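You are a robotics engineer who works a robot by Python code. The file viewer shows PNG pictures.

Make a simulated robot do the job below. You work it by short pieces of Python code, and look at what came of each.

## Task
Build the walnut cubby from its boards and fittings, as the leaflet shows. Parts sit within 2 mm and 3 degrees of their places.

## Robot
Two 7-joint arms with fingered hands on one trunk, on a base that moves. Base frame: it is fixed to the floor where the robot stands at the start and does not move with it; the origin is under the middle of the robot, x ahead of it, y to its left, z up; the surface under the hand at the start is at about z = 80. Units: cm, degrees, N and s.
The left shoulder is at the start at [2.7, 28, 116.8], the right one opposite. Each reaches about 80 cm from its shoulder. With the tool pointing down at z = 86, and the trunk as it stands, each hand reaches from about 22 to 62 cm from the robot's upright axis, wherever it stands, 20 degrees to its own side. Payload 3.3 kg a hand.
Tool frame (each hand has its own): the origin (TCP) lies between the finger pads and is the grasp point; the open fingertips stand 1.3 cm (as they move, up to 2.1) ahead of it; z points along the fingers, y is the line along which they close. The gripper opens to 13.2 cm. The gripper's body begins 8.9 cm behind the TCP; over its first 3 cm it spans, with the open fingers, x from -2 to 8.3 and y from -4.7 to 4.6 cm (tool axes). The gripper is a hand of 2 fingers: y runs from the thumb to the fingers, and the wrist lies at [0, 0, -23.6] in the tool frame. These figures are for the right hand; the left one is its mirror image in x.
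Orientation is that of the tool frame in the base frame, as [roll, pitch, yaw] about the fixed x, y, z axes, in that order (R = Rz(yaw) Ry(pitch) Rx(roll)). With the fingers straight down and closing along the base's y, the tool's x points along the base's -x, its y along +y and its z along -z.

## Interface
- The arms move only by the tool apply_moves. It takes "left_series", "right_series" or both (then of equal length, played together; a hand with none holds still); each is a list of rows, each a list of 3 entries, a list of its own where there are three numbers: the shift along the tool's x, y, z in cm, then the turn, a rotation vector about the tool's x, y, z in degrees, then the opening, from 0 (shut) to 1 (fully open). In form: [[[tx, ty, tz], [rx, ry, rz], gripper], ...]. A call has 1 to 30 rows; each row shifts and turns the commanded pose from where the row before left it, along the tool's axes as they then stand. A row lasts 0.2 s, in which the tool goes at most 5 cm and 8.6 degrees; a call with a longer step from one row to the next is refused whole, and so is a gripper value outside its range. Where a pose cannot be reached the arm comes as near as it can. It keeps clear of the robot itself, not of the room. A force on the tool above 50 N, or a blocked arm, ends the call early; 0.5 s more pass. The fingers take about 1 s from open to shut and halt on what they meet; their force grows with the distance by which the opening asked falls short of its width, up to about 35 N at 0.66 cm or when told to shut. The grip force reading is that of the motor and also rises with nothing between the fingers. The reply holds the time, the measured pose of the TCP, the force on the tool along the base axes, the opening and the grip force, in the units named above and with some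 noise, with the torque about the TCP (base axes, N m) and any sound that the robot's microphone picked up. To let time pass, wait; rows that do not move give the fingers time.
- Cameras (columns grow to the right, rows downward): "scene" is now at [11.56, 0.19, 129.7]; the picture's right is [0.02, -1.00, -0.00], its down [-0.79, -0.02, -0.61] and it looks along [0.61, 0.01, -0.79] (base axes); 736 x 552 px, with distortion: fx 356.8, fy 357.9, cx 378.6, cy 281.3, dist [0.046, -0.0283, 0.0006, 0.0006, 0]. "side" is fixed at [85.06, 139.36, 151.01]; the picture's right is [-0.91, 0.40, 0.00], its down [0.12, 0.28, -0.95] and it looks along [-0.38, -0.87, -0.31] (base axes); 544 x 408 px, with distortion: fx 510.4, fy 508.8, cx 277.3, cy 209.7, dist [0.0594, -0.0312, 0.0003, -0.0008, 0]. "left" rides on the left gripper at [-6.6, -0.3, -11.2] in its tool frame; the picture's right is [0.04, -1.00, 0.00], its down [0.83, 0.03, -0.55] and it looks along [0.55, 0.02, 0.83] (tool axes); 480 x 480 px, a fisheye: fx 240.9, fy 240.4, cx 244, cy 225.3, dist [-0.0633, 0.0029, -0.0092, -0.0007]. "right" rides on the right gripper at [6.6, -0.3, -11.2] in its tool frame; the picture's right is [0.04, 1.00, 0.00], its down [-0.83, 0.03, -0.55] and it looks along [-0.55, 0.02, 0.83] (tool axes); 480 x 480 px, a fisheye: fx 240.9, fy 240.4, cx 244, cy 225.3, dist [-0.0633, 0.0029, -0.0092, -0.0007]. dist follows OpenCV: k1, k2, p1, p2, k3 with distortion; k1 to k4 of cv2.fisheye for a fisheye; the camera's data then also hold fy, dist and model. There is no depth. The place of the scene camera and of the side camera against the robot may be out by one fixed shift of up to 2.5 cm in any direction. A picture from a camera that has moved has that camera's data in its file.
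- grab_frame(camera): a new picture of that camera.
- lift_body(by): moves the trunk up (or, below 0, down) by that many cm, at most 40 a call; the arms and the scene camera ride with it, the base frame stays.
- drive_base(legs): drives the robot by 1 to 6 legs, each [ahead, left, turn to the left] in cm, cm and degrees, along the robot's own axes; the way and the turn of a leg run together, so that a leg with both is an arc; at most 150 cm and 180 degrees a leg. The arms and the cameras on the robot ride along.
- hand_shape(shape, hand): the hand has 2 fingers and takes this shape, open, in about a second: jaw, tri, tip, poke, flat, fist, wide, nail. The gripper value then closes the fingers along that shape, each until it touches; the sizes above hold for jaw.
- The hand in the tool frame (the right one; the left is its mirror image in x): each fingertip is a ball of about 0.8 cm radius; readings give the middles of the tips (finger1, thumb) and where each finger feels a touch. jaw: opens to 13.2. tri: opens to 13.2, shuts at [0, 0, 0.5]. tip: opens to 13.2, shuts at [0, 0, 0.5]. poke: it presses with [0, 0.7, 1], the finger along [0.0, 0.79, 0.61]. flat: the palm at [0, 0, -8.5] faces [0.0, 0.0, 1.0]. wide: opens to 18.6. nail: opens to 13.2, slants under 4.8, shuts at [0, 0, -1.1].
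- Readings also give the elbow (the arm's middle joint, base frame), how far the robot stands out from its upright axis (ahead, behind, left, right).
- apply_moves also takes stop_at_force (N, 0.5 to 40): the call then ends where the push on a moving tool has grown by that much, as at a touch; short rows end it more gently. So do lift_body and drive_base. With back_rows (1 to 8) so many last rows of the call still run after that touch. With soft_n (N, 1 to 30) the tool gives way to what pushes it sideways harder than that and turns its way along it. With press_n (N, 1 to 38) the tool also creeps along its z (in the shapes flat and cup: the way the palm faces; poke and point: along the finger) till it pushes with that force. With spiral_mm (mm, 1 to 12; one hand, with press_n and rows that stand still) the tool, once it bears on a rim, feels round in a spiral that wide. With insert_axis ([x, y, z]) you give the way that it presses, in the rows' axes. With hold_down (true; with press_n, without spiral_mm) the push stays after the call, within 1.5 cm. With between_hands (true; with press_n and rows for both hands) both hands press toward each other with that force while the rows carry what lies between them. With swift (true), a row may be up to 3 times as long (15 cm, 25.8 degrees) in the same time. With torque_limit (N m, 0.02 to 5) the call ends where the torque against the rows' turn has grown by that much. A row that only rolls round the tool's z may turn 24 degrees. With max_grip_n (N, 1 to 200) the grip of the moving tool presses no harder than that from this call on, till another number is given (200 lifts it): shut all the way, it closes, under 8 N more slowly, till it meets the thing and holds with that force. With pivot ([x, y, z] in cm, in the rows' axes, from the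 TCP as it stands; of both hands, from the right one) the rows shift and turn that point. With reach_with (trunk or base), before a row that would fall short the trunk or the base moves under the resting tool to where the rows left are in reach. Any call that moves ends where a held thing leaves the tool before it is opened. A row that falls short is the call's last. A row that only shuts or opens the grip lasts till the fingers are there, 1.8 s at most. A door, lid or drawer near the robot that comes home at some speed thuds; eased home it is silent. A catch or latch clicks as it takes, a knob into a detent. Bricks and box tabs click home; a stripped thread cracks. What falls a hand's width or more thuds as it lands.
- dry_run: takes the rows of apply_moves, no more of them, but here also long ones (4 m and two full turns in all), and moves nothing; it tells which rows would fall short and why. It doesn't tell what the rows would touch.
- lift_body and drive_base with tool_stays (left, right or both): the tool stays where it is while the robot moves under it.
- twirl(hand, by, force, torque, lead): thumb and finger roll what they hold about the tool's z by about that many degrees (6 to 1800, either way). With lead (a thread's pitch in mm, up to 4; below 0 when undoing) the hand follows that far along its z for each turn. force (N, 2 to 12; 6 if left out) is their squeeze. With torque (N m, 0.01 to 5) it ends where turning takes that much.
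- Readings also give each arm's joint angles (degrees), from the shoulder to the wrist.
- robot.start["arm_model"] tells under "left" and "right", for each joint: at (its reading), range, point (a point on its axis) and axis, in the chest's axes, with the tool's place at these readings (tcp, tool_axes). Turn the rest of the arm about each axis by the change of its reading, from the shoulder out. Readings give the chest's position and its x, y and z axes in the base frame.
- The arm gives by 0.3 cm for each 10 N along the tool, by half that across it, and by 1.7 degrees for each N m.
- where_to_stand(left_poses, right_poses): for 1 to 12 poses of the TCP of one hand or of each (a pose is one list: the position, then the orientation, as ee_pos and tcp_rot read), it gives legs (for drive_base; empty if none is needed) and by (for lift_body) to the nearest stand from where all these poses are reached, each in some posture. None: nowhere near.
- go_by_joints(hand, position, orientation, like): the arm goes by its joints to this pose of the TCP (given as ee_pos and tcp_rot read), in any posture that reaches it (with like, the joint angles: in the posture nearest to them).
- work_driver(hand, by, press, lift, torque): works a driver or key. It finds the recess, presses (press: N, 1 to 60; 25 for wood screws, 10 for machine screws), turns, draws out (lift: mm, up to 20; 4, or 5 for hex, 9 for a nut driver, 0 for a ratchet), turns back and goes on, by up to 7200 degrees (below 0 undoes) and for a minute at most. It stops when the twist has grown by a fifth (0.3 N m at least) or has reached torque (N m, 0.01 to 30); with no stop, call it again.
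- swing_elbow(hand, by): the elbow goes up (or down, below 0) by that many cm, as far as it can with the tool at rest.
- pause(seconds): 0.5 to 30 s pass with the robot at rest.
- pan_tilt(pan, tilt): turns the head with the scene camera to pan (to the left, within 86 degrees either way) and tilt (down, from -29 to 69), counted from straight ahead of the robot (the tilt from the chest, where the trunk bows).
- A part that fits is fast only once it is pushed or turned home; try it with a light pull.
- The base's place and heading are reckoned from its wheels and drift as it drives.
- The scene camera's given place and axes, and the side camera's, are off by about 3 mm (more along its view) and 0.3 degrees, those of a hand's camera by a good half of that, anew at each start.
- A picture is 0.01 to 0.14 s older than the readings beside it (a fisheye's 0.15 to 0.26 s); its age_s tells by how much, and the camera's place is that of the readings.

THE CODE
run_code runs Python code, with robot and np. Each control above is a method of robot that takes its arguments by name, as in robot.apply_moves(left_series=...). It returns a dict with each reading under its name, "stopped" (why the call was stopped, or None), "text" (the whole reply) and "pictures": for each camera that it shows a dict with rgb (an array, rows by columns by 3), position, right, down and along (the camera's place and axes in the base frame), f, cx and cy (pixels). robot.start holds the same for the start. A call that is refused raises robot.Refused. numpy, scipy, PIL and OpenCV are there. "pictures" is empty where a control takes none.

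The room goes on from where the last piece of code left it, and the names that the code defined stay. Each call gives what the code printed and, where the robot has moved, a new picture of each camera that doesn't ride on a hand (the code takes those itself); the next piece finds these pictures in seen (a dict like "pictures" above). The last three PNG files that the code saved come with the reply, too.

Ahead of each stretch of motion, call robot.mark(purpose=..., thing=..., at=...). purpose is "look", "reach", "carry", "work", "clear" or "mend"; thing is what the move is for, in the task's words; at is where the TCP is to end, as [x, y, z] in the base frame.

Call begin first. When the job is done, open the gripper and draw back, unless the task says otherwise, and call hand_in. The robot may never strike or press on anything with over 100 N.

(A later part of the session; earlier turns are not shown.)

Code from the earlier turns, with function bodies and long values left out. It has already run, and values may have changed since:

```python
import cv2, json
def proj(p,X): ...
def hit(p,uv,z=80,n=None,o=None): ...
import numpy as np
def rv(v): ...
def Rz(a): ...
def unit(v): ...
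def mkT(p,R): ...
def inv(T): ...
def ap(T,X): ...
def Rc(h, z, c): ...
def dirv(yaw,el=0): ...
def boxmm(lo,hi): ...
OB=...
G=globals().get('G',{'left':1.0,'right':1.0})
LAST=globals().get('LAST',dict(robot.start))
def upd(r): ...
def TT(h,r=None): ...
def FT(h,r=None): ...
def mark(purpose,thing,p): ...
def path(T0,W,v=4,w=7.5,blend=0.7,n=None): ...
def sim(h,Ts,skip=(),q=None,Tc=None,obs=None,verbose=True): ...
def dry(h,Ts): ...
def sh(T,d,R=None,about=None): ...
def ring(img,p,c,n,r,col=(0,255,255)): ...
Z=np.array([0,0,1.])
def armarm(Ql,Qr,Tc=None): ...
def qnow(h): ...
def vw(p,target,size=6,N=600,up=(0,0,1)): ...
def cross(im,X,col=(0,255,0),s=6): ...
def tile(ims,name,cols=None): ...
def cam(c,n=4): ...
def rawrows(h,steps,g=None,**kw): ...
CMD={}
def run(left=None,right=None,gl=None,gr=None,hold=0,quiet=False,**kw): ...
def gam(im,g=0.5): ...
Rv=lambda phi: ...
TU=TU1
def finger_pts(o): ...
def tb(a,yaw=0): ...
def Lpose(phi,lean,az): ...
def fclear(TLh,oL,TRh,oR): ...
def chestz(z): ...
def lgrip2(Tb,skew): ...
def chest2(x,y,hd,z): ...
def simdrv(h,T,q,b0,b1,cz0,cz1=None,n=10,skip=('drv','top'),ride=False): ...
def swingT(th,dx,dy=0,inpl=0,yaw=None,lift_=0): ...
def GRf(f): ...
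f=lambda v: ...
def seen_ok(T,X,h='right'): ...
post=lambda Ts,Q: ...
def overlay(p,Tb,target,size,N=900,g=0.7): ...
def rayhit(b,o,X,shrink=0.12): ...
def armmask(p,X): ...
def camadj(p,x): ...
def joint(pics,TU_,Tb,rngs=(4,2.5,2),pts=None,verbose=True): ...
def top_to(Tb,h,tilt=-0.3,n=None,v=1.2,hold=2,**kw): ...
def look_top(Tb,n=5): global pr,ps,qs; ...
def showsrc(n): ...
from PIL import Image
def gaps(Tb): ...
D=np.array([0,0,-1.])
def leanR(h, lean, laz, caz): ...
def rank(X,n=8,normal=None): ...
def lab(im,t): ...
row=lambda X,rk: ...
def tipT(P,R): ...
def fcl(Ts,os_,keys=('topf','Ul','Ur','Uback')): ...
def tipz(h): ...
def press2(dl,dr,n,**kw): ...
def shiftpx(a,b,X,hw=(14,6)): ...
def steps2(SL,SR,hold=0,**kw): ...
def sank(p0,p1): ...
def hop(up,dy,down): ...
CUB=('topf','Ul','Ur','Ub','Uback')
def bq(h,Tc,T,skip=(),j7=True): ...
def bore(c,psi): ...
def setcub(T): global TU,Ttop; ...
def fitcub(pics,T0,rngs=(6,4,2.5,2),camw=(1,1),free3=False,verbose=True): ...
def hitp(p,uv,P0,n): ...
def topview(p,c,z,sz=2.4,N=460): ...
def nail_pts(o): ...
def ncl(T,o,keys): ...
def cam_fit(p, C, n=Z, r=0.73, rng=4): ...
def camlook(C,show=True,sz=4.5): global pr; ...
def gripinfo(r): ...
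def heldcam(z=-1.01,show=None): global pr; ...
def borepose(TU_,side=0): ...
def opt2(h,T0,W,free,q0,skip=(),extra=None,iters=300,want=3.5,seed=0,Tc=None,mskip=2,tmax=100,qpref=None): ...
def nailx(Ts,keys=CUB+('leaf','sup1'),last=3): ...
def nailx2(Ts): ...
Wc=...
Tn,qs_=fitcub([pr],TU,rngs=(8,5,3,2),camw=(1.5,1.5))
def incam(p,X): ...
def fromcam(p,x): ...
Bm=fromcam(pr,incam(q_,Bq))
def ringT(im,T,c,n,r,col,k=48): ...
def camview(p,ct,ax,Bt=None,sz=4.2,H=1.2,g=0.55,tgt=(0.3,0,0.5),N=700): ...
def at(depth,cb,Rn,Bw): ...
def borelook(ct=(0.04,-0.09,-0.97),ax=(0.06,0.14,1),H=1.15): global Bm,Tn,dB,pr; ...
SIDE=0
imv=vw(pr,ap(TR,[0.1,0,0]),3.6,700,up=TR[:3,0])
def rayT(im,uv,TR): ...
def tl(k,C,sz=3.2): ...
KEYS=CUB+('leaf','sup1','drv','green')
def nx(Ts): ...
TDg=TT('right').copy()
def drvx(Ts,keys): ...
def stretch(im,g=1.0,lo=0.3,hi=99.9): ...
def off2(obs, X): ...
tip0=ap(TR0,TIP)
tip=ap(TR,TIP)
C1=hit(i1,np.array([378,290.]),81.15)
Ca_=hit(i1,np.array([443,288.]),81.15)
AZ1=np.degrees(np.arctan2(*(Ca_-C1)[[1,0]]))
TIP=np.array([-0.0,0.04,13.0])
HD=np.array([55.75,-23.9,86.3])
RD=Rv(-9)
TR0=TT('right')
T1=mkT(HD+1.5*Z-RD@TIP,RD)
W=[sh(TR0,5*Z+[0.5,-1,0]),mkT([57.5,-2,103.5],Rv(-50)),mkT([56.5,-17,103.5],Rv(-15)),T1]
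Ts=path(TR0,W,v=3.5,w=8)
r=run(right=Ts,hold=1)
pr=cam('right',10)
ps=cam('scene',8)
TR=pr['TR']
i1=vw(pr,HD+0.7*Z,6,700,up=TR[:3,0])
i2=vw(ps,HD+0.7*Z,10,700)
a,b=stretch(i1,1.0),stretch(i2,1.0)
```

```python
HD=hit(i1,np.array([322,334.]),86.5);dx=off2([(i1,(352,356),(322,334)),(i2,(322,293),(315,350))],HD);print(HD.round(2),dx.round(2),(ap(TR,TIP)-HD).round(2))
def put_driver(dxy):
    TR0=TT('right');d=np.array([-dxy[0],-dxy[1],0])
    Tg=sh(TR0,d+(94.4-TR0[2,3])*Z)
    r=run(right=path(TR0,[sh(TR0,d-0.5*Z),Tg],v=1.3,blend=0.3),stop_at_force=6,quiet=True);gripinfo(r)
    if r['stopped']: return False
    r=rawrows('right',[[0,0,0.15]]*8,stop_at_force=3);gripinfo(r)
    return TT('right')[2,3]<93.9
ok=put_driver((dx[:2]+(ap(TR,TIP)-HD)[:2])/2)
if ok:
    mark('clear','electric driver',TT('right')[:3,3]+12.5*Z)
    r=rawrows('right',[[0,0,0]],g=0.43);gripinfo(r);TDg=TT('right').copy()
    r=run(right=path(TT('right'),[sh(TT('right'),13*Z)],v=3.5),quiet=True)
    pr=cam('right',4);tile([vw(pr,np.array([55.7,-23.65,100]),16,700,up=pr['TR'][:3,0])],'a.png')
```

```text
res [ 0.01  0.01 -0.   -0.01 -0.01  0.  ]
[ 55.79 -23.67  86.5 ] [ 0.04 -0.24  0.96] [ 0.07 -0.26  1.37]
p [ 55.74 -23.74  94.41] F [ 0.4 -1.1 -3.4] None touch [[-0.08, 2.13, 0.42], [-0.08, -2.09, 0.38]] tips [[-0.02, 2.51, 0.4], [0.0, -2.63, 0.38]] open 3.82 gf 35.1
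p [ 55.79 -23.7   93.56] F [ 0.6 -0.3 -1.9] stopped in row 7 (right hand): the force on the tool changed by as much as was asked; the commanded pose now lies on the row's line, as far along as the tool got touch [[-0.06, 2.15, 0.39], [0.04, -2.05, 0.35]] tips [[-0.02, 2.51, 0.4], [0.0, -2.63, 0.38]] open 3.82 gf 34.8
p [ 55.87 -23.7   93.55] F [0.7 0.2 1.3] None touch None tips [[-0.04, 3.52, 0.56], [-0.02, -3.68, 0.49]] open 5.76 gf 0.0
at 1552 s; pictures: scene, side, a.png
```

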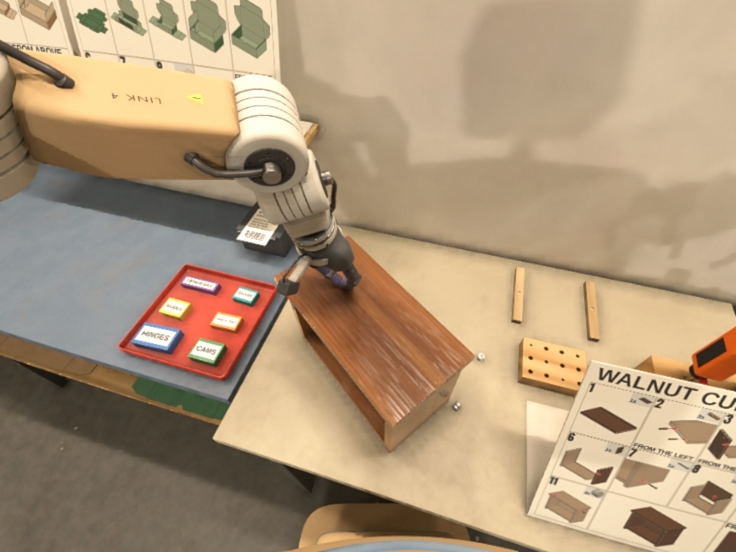

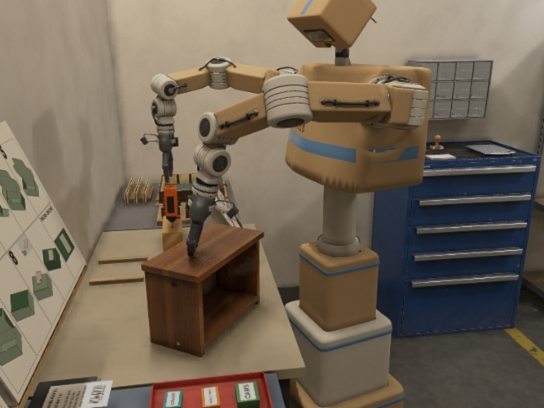

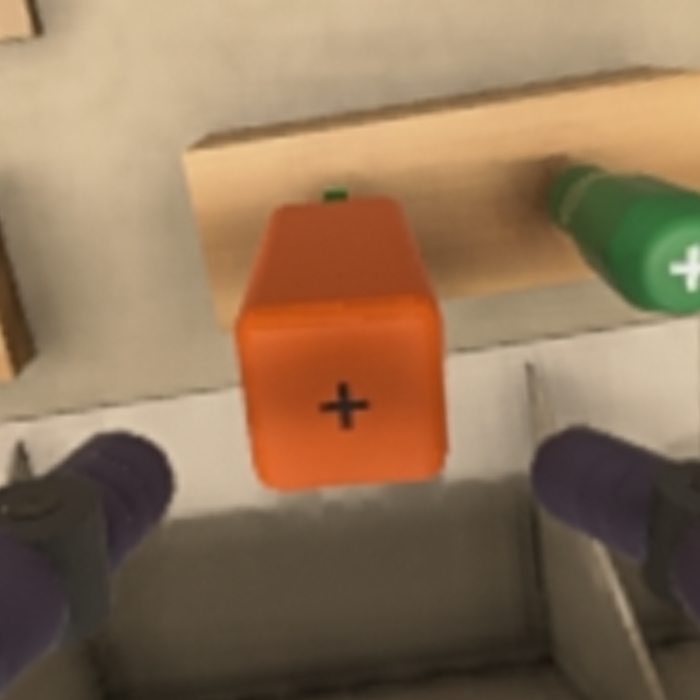

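```python
TR0=TT('right');Tg=mkT([C1[0],C1[1],82.2],Rv(-164))
W=[mkT([55.5,-12,107],Rv(-50)),mkT([55,8,99],Rv(-125)),mkT([C1[0],C1[1],88],Rv(-160)),Tg]
Ts=path(TR0,W,w=8.3);Q,E,c=sim('right',Ts,skip=('table','cam1','cam2','block'));print(c.round(1),nailx(Ts,KEYS).round(1))
Q2,E2,c2=sim('right',path(Tg,[sh(Tg,-1.9*Z)],n=3),q=Q[-1],skip=('table','cam1','cam2','block'));print(Q2.round())
print(dry('right',Ts+[sh(Tg,-1.9*Z)])[:300])
```

```text
sim right n 22 err 0.0@21 clear 4.0 leaf@16 margin 6 j5@5 qend [  62.   -7. -124.   15.  -54.   18.   34.]
[7.4 7.3 7.4 7.5 8.3 7.7 7.  6.2 5.6 5.1 4.8 4.7 5.1 6.7 7.  5.3 4.  4.1 5.5 6.7 6.5 6.4] [4.5 4.5 4.9 5.9 7.2 8.1 7.3 6.6 5.9 5.3 5.  4.8 5.1 6.6 8.7 7.6 7.  6.7 6.7 9.4 9.6 9.7]
sim right n 3 err 0.0@2 clear 5.7 leaf@2 margin 1 j3@2 qend [  61.   -9. -146.   16.  -40.   31.   53.]
[[  62.   -8. -130.   15.  -51.   22.   39.]
 [  61.   -9. -142.   15.  -43.   29.   49.]
 [  61.   -9. -146.   16.  -40.   31.   53.]]
every row is in reach
right fingertips at the last pose, as now bent (base frame): [[55.8, 3.2, 79.8], [56.3, -4.2, 79.8]]
at 1552 s; pictures: scene, side
```

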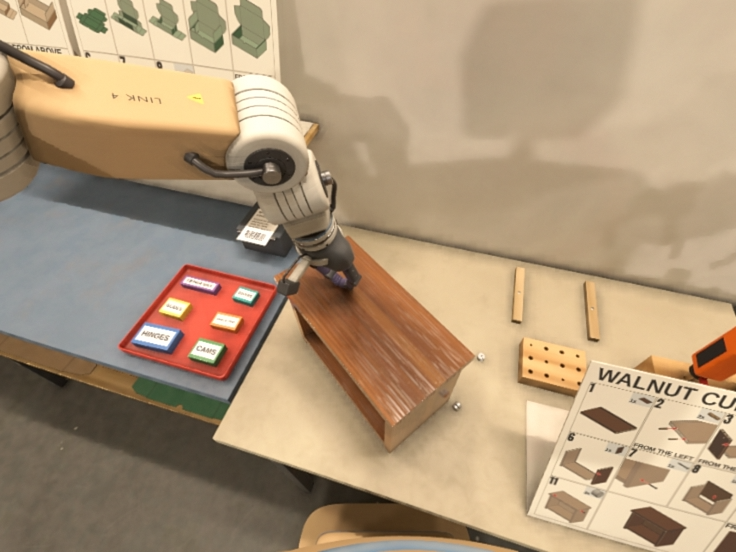

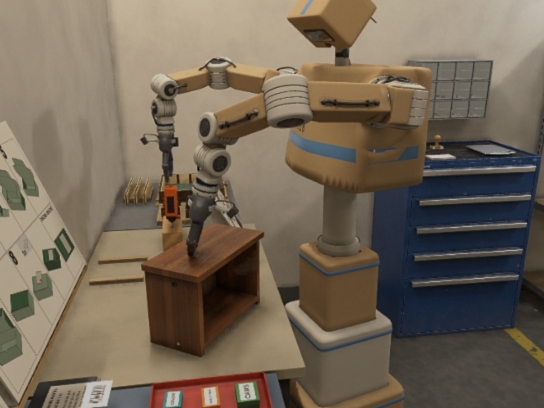

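```python
BC=np.array([0,-0.06,-1.14])   # middle between the two fingertip centres, nail shape
Rg=leanR('right',8,16,-164);C1[2]=81.2
def gripT(C,dlt,R): return mkT(C+dlt*Z-R@BC,R)
Tg=gripT(C1,1.6,Rg)
r=upd(robot.hand_shape(shape='nail',hand='right'));G['right']=1.0
TR0=TT('right')
W=[mkT([55.5,-12,107.5],Rv(-50)),mkT([56,9,99],leanR('right',3,16,-125)),sh(Tg,6*Z),Tg]
Ts=path(TR0,W,w=8.3);Q,E,c=sim('right',Ts,skip=('table','cam1','cam2','block'));print(c.round(1),nailx(Ts,KEYS).round(1))
if c.min()>3 and E.max()<0.3:
    mark('reach','cam',Tg[:3,3])
    r=run(right=Ts,gr=0.19,hold=2)
    def camlook2(C,R=None,sz=4.5):
        global pr
        pr=cam('right',8);T=pr['TR'];Cn=cam_fit(pr,C);bc=ap(T,BC);e=Cn-bc;h=unit(T[:3,0]*[1,1,0])
        print('cam',Cn.round(2),'cam - tips: toward camera %.2f, along y %.2f, up %.2f'%(e@h,e@T[:3,1],e[2]))
        im=vw(pr,ap(T,[0,0,-0.6]),sz,700,up=T[:3,0]);ring(im['rgb'],im,Cn,Z,0.73,(255,0,255))
        tile([gam(im,0.7),topview(pr,Cn,Cn[2],2.4,700)],'a.png');return Cn
    C1=camlook2(C1)
```

```text
sim right n 22 err 0.0@20 clear 3.6 leaf@16 margin 5 j5@4 qend [  61.    9. -102.   45.  -51.  -14.   33.]
[7.6 7.4 7.6 7.9 8.2 7.6 6.7 5.9 5.3 4.9 4.7 4.8 6.1 8.  6.4 4.6 3.6 4.2 5.5 5.9 5.2 4.9] [4.5 4.6 5.2 6.3 7.7 8.3 7.5 6.7 6.1 5.6 5.4 5.4 6.4 8.4 8.2 7.4 6.9 6.7 6.6 9.2 9.2 9.2]
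t 1558.7 stopped: None chest z 137.66 {'left_mean force': [0.11, -0.25, 1.45], 'right_mean force': [0.23, -0.1, -0.19]}
  right p [54.8  11.41 81.67] z [0.133, 0.036, -0.991] y [-0.27, 0.963, -0.002] F [ 0.1  0.2 -0.5] M [0.01 0.01 0.01] open 2.39 gf 0.1 tips [[-0.04, 2.01, -1.11], [0.02, -2.01, -1.04]] q [61, 10, -103, 47, -51, -14, 34]
cam [56.13 11.54 81.2 ] cam - tips: toward camera -1.47, along y -0.17, up -1.60
at 1559 s; pictures: scene, side, a.png
```

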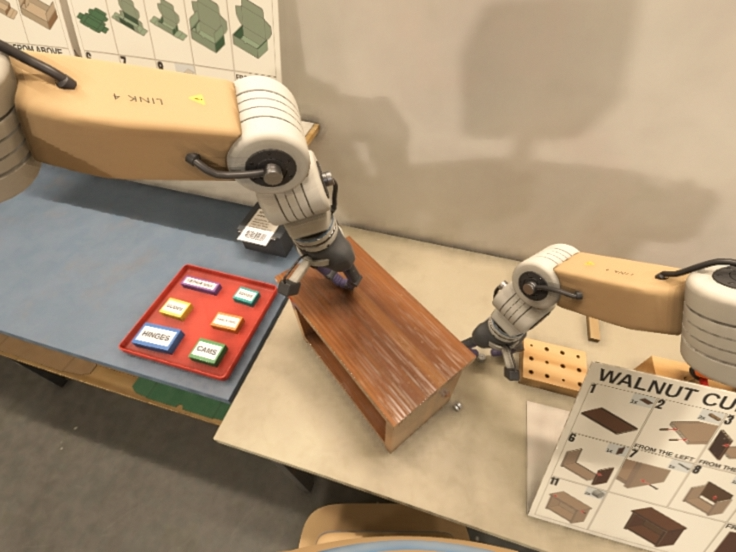

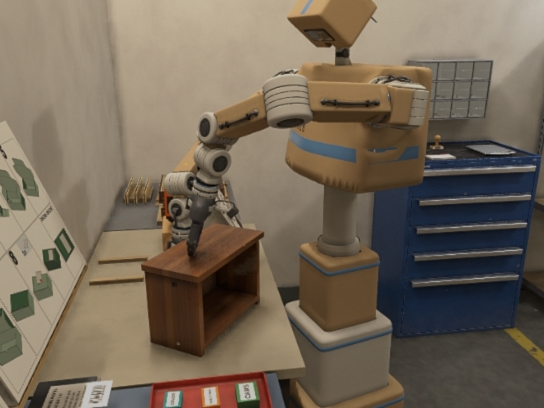

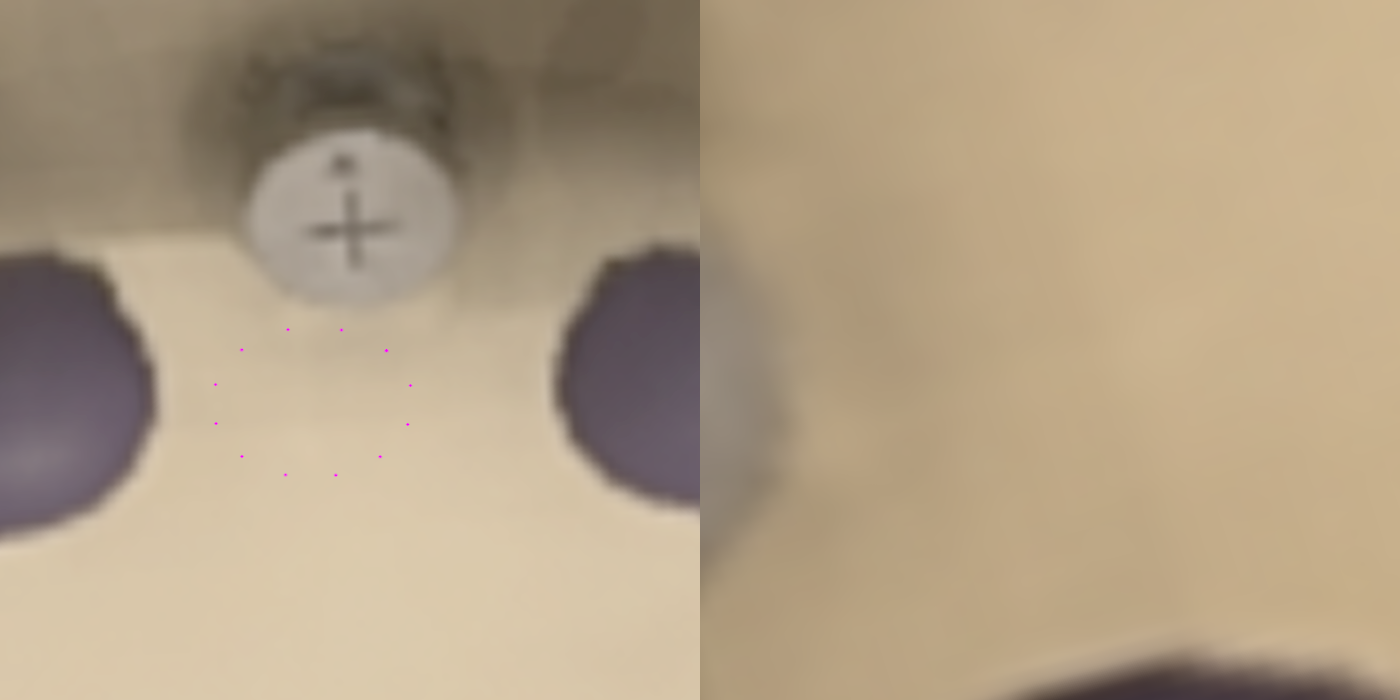

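```python
def cam_fit(p,C,n=Z,r=0.73,rng=0.5):
    # top face as the disc whose outline has the strongest step in blueness and brightness
    a=unit(np.cross(n,[0.3,0.5,0.8]));b=np.cross(n,a);C=np.array(C,float);I=p['rgb'].astype(np.float32);F=(I[...,2]-0.62*I[...,0]).astype(np.float32)
    t=np.linspace(0,2*np.pi,48,endpoint=False);e=np.cos(t)[:,None]*a+np.sin(t)[:,None]*b
    def score(c):
        uv=proj(p,np.vstack([c+(r-0.08)*e,c+(r+0.08)*e])).astype(np.float32);v=cv2.remap(F,uv[None,:,0],uv[None,:,1],cv2.INTER_LINEAR)[0];return np.sum(np.tanh((v[:48]-v[48:])/25))
    for s in (rng,rng/4,rng/14):
        g=np.linspace(-s,s,11);S=np.array([[score(C+x*a+y*b) for x in g] for y in g]);i,j=np.unravel_index(S.argmax(),S.shape);C=C+g[j]*a+g[i]*b
    return C
print(Tg[:3,3].round(2));C1=camlook2([54.4,11.4,81.2])
```

```text
[54.45 11.51 81.67]
cam [54.46 11.37 81.2 ] cam - tips: toward camera 0.18, along y 0.11, up -1.60
at 1559 s; pictures: a.png
```

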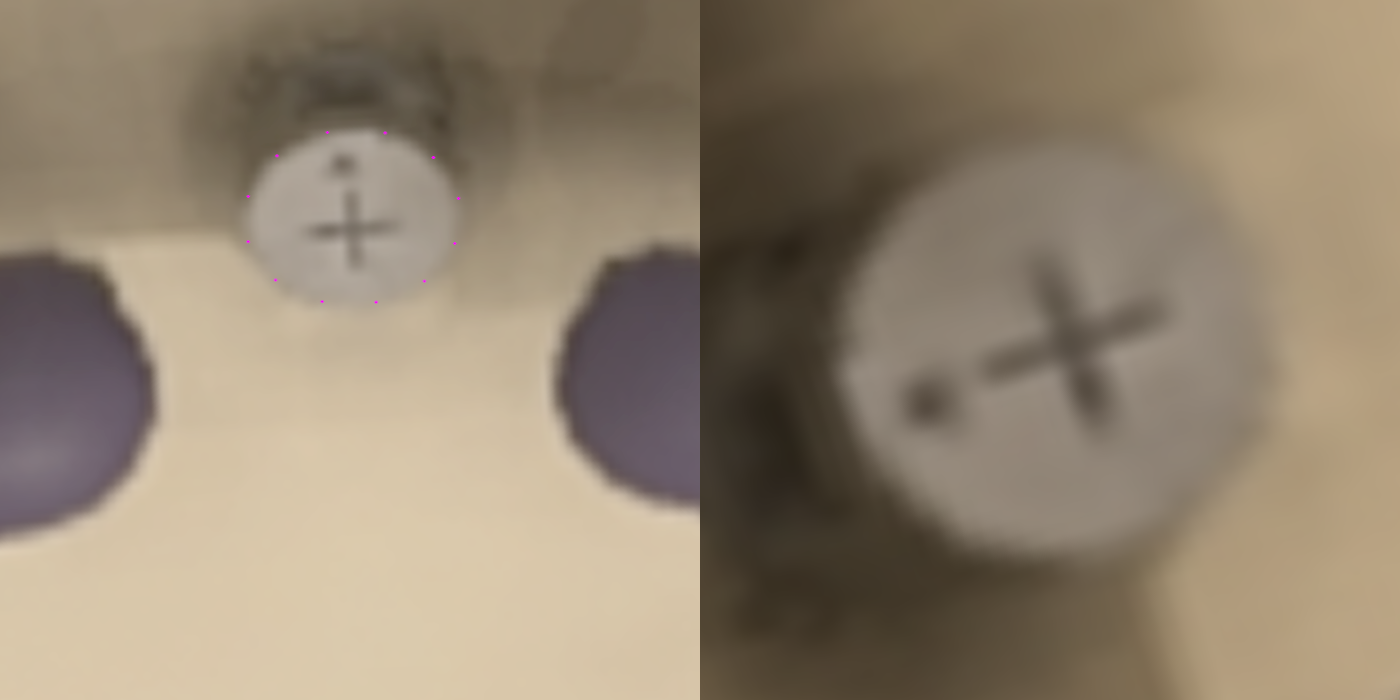

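```python
BC=np.array([0,0.0,-1.1]);Rg=leanR('right',8,21,-159);h_=dirv(-159,0)
Tg=gripT(C1-0.04*h_,0.43,Rg)
r=run(right=path(TT('right'),[Tg],n=4),hold=2,quiet=True);gripinfo(r)
C1=camlook2(C1)
```

```text
p [54.61 11.25 80.52] F [-0.3 -0.3  0. ] None touch None tips [[-0.04, 2.01, -1.11], [0.02, -2.01, -1.04]] open 2.39 gf 0.0
cam [54.43 11.42 81.2 ] cam - tips: toward camera -0.05, along y 0.22, up -0.41
at 1560 s; pictures: scene, side, a.png
```

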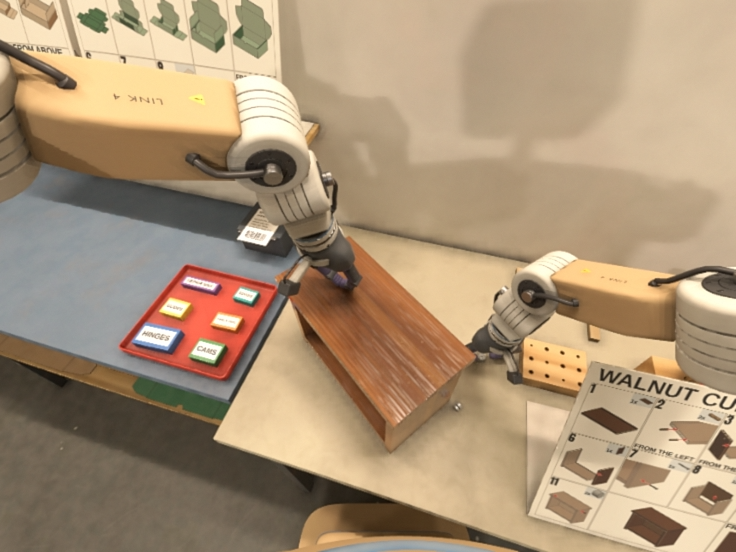

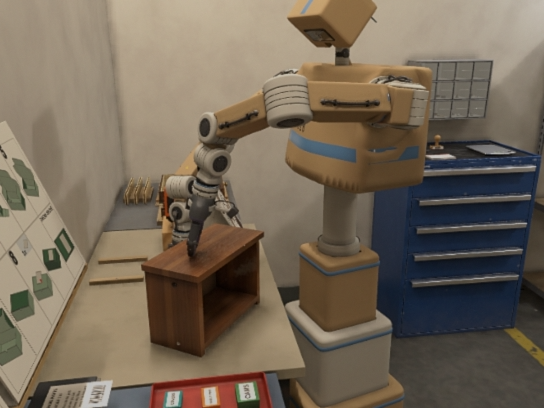

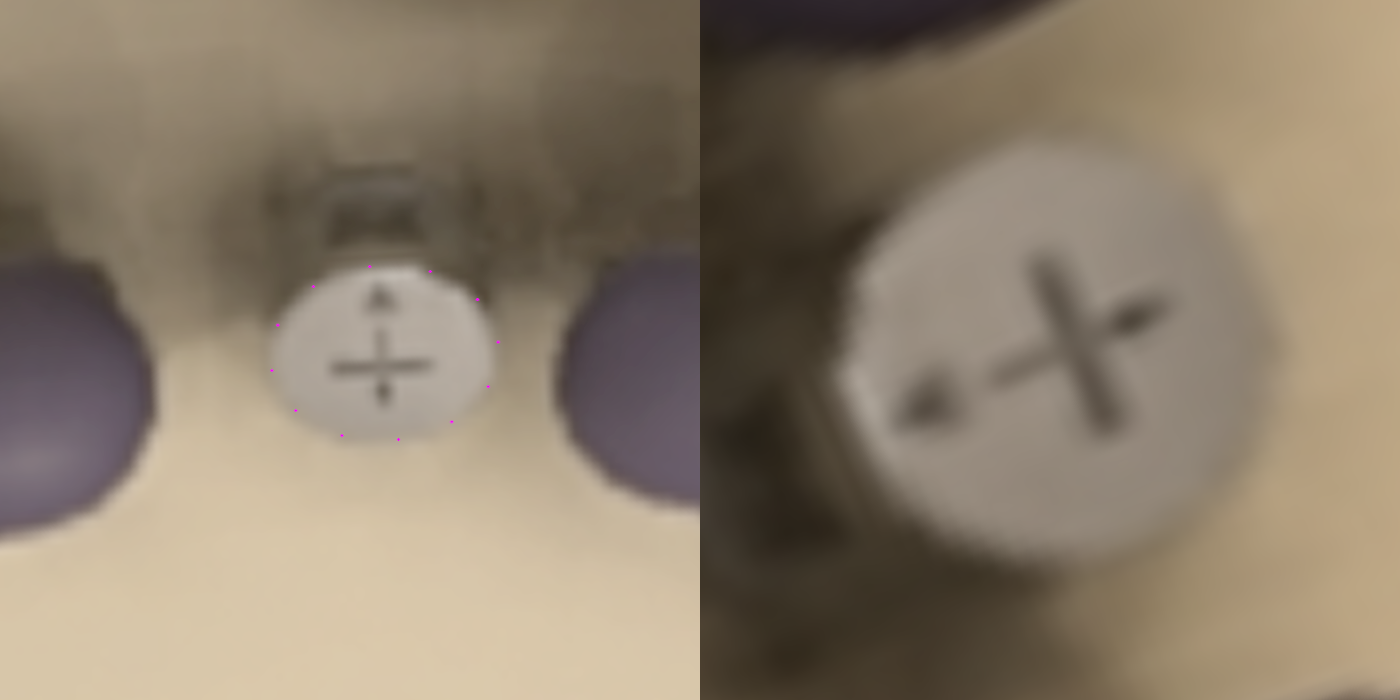

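```python
r=rawrows('right',[[-0.05,0.14,0],[-0.02,0.1,0],[0,0,0]])
r=rawrows('right',[[0,0,0]]*2,g=0.0,max_grip_n=7);gripinfo(r)
def heldview():
    global pr
    pr=cam('right',6);T=pr['TR'];im=stretch(vw(pr,ap(T,[0,0,-0.5]),3.6,460,up=T[:3,0]),0.75)
    for t in LAST['right_fingertips']: cross(im,ap(T,t),(0,255,0))
    return im
j1=heldview()
ups=TT('right')[:3,:3].T@Z
r=rawrows('right',[0.25*ups]*2+[[0,0,0]]*2);gripinfo(r);j2=heldview()
tile([j1,j2],'a.png')
```

```text
p [54.46 11.54 80.52] F [-0.5 -0.7  1. ] None touch [[0.0, 0.63, -0.42], [0.15, -0.83, -0.54]] tips [[-0.03, 1.06, -1.08], [0.08, -1.41, -1.28]] open 0.82 gf 7.0
p [54.61 11.59 81.06] F [ 0.4 -0.8  0. ] None touch [[0.02, 0.55, -0.3], [0.07, -0.86, -0.45]] tips [[-0.03, 1.06, -1.08], [0.08, -1.41, -1.28]] open 0.74 gf 6.8
at 1563 s; pictures: scene, side, a.png
```

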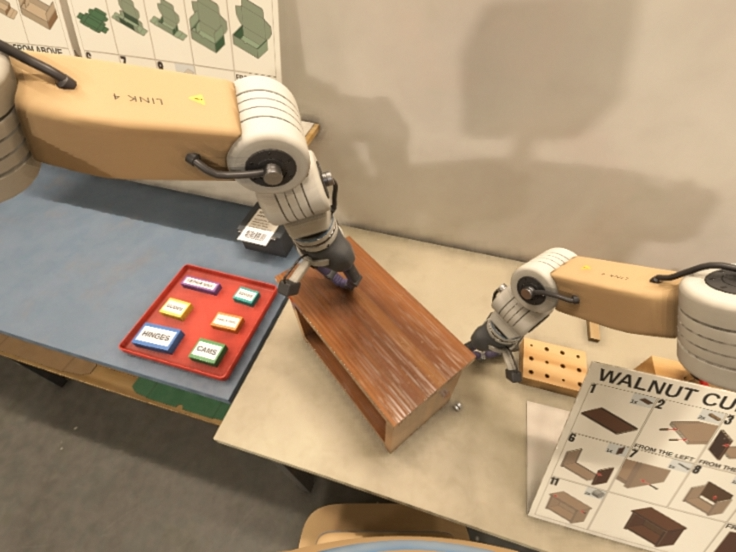

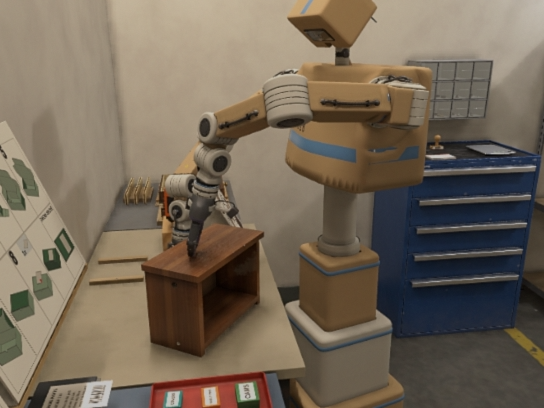

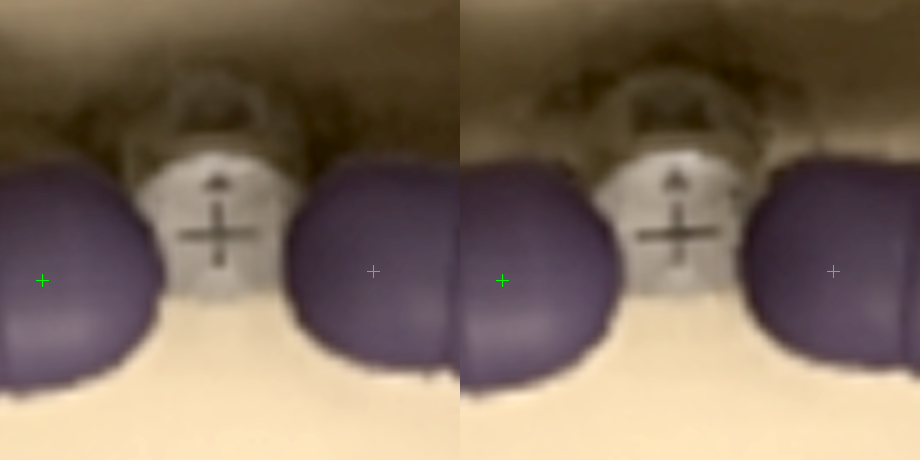

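```python
r=upd(robot.pause(seconds=4));gripinfo(r);j3=heldview();tile([j2,j3],'a.png')
TR0=TT('right');q0=qnow('right')
AXT=TR0[:3,:3].T@D;print('cam axis in tool',AXT.round(3))
B,dB=borepose(TU);Rins=Rc('right',dB,Z)@rv(np.degrees(np.cross(AXT,[0,0,1.])));print((Rins@AXT).round(3),dB.round(3))
Tpre=mkT(B-2.6*dB,Rins)
W0=[sh(TR0,4*Z),mkT([51,9,103],leanR('right',25,100,-160)),Wc[3].copy(),Wc[4].copy(),Wc[5].copy(),Tpre]
Wc2=opt2('right',TR0,W0,[1,2,3,4],q0,skip=('table','cam2','cam1','batten'),extra=nailx2,iters=800,want=3.6,tmax=140,seed=3)
for T in Wc2: print(T[:3,3].round(1),T[:3,2].round(2),T[:3,0].round(2))
Ts=path(TR0,Wc2,w=8);Q,E,c=sim('right',Ts,skip=('table','cam2','cam1','batten'));print(c.round(1));print(nailx(Ts).round(1));print(dry('right',Ts)[:100])
```

```text
p [54.57 11.57 81.04] F [-0.2  1.2  0.1] None touch [[0.06, 0.53, -0.32], [0.05, -0.73, -0.41]] tips [[-0.03, 1.06, -1.08], [0.0, -1.38, -1.16]] open 0.68 gf 7.2
cam axis in tool [0.14 0.   0.99]
[0.61 0.79 0.  ] [0.61 0.79 0.  ]
J 23.1 L 25 clear 0.4 leaf@7 extra 1.4 margin 19 err 0.0 [ -8.  35. -71. 104.  35.   8. 104.]
J 2.5 L 21 clear 3.7 self@14 extra 3.8 margin 15 err 0.0 [-18.  30. -55. 105.  21.  10.  99.]
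[54.6 11.6 85. ] [ 0.13  0.05 -0.99] [-0.93 -0.35 -0.14]
[ 53.1  19.5 101.2] [-0.09  0.44 -0.89] [-0.99  0.05  0.12]
[ 41.8  22.6 111.4] [-0.1   0.78 -0.61] [-0.82  0.28  0.49]
[ 33.4   9.3 102.4] [ 0.19  0.94 -0.28] [-0.38  0.33  0.86]
[ 35.2  14.9 102.5] [ 0.36  0.91 -0.19] [-0.18  0.26  0.95]
[35.4 19.9 97.5] [ 0.6   0.79 -0.14] [0.08 0.11 0.99]
sim right n 23 err 0.0@1 clear 3.7 block@0 margin 15 j5@6 qend [-17.  31. -56. 105.  22.  10.  99.]
[3.7 6.1 4.9 4.5 4.5 4.9 6.4 5.8 5.  5.8 7.2 7.7 7.5 6.6 5.2 5.4 5.  4.6 4.2 3.8 3.8 4.1 3.9]
[6.4 6.5 6.2 5.  4.3 4.3 4.1 3.7 3.9 5.4 6.8 6.7 6.3 6.3 6.7 5.6 4.8 4.9 5.6 4.7 5.9 5.3 5.3]
every row is in reach
right fingertips at the last pose, as now bent (base frame): [[38.9, 10.3, 97.
at 1567 s; pictures: scene, side, a.png
```

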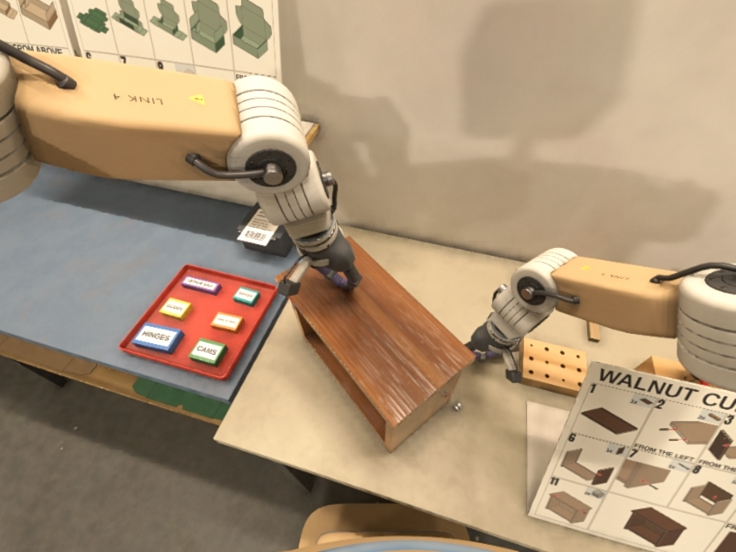

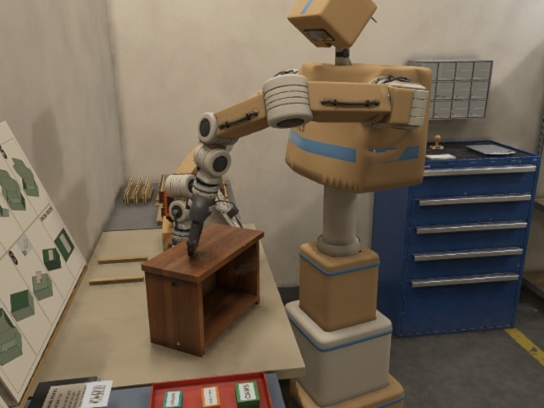

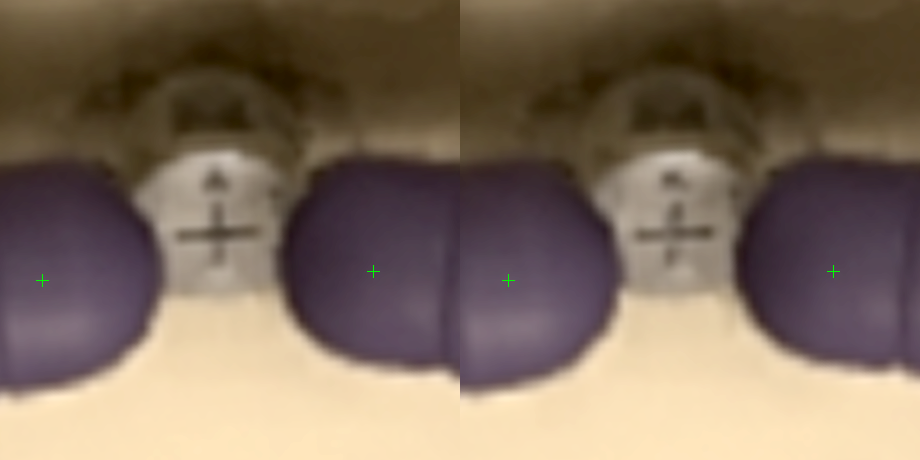

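```python
armarm(qnow('left')[None].repeat(len(Q),0),Q);print(tipz('left'),FT('left')[0].round(1))
TL0=TT('left');dl=tipz('left')-101.75+0.9
mark('carry','cam',B)
r=run(right=Ts,left=path(TL0,[sh(TL0,-dl*Z)],n=6),hold=2,quiet=True);gripinfo(r);print('left',FT('left')[0].round(1),qnow('right'))
def borelook(ct,ax,H=1.2,sz=4.2,tgt=(0.2,0,0.3)):
    global pr,Bm,Tn,dB,imv
    pr=cam('right',10);TR=pr['TR'];Tn,qs_=fitcub([pr],TU,rngs=(6,4,3,2),camw=(1.5,1.5));q_=qs_[0];Bq,dq=borepose(Tn,SIDE)
    Bm=fromcam(pr,incam(q_,Bq));dB=unit(fromcam(pr,incam(q_,Bq+dq))-Bm);bt=ap(inv(TR),Bm);nb=TR[:3,:3].T@dB;print('bore in tool',bt.round(2),'axis',nb.round(3),Bm.round(2))
    imv=vw(pr,ap(TR,tgt),sz,700,up=TR[:3,0]);a=stretch(imv,0.6);b=dict(a,rgb=a['rgb'].copy());ax=unit(ax)
    ringT(b,TR,ct,ax,0.735,(255,0,255));ringT(b,TR,np.asarray(ct)+H*ax,ax,0.735,(0,255,255));cross(b,ap(TR,ct),(255,0,255));ringT(b,TR,bt,nb,0.76,(255,255,0))
    tile([a,b],'a.png');return bt
ct=np.array([0.03,-0.09,-0.70]);bt=borelook(ct,AXT,tgt=(0.4,0,0.8))
```

```text
arm-arm 11.2@7
101.83752463162814 [-0.1  0.2  2.4]
p [35.26 17.48 99.5 ] F [ 0.6 -0.2 -0.3] stopped in row 23 (right hand): the held thing left the tool; the commanded pose is now the measured one touch None tips [[-0.04, 0.63, -1.02], [0.03, -0.8, -0.99]] open 0.0 gf 6.3
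left [-0.1  1.8  3.8] [-11.1  43.6 -62.5 111.9  23.1   9.4  99.5]
n 221 mad 0.06 centre [46.66 33.55] yaw 52.76 d [ 0.14 -0.03  0.21] cams [[-0.0, 0.0, 0.04, 0.25, -0.18, 0.0]]
bore in tool [-1.37 -0.72  4.99] axis [0.12 0.14 0.98] [37.15 21.87 97.38]
at 1573 s; pictures: scene, side, a.png
```

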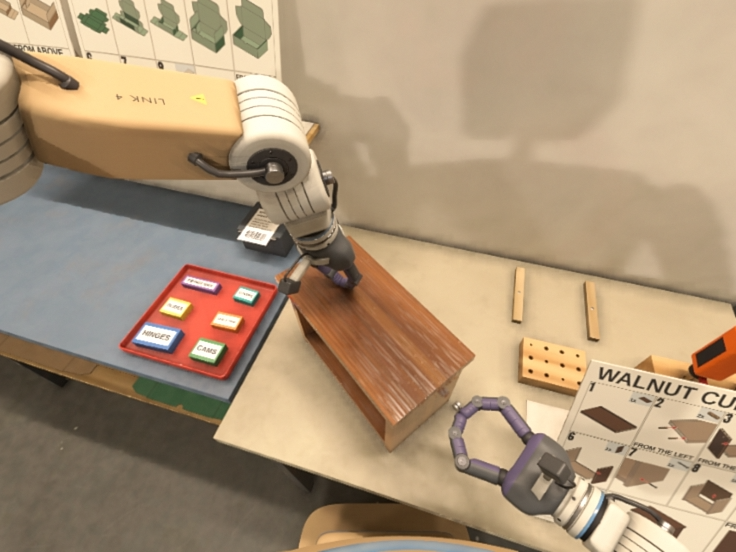

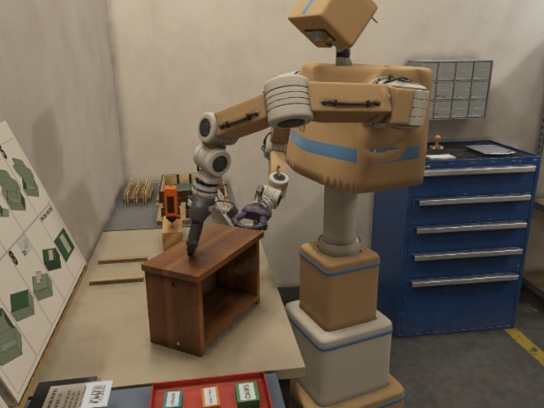

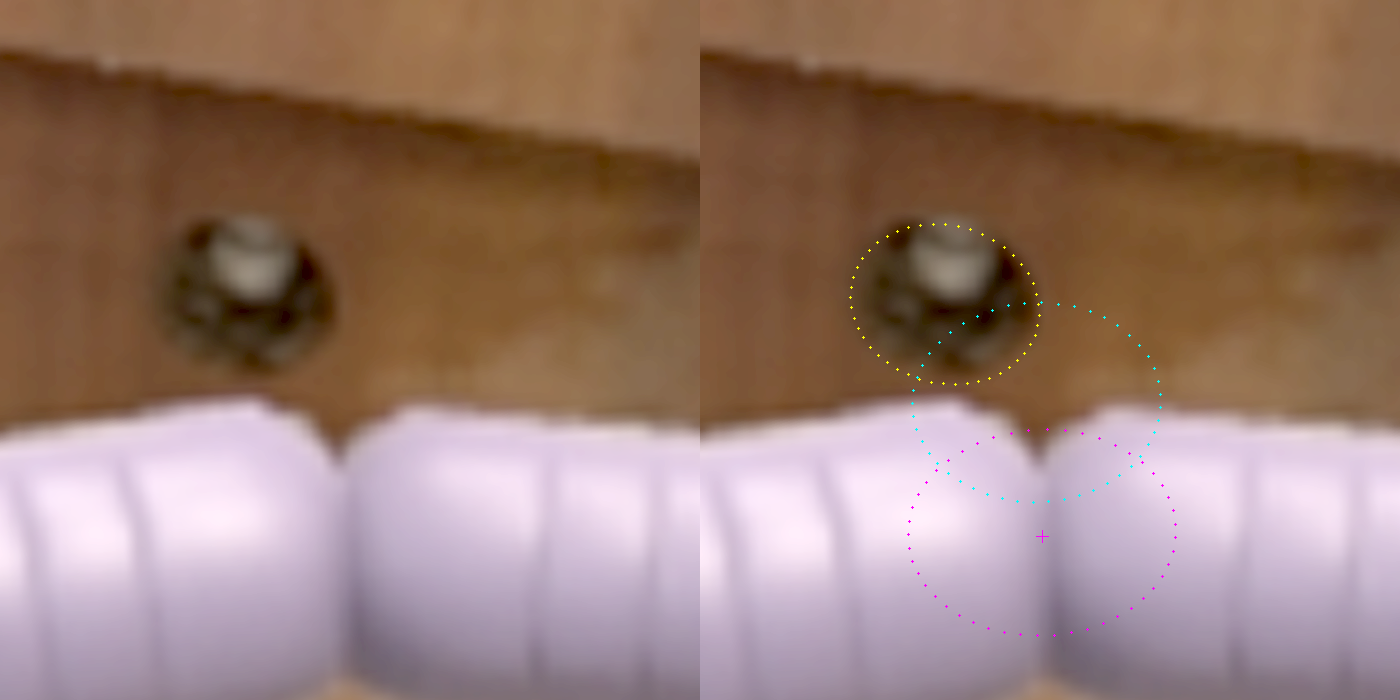

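```python
print(r.get('heard'),[ (i,T[:3,3].round(1).tolist()) for i,T in enumerate(Ts)][14:])
ps=cam('scene',8);pd=cam('side',6);pl=cam('left',6);pr=cam('right',6)
Image.fromarray(cv2.resize(gam(ps,0.8)['rgb'][270:552,200:660].astype(np.uint8),None,fx=3,fy=3,interpolation=cv2.INTER_CUBIC)).save('a.png')
tile([cv2.resize(gam(pr,0.7)['rgb'].astype(np.uint8),(700,700),interpolation=cv2.INTER_CUBIC),cv2.resize(gam(pl,0.7)['rgb'].astype(np.uint8),(700,700),interpolation=cv2.INTER_CUBIC)],'b.png')
Image.fromarray(cv2.resize(gam(pd,0.7)['rgb'][190:408,80:544].astype(np.uint8),None,fx=3,fy=3,interpolation=cv2.INTER_CUBIC)).save('c.png')
```

```text
thud [(14, [36.3, 13.9, 105.5]), (15, [34.9, 11.6, 104.0]), (16, [34.0, 10.7, 102.8]), (17, [34.3, 12.0, 102.5]), (18, [34.9, 14.3, 102.1]), (19, [35.3, 16.2, 101.1]), (20, [35.3, 17.8, 99.6]), (21, [35.4, 19.3, 98.1]), (22, [35.4, 19.9, 97.5])]
at 1573 s; pictures: a.png, b.png, c.png
```

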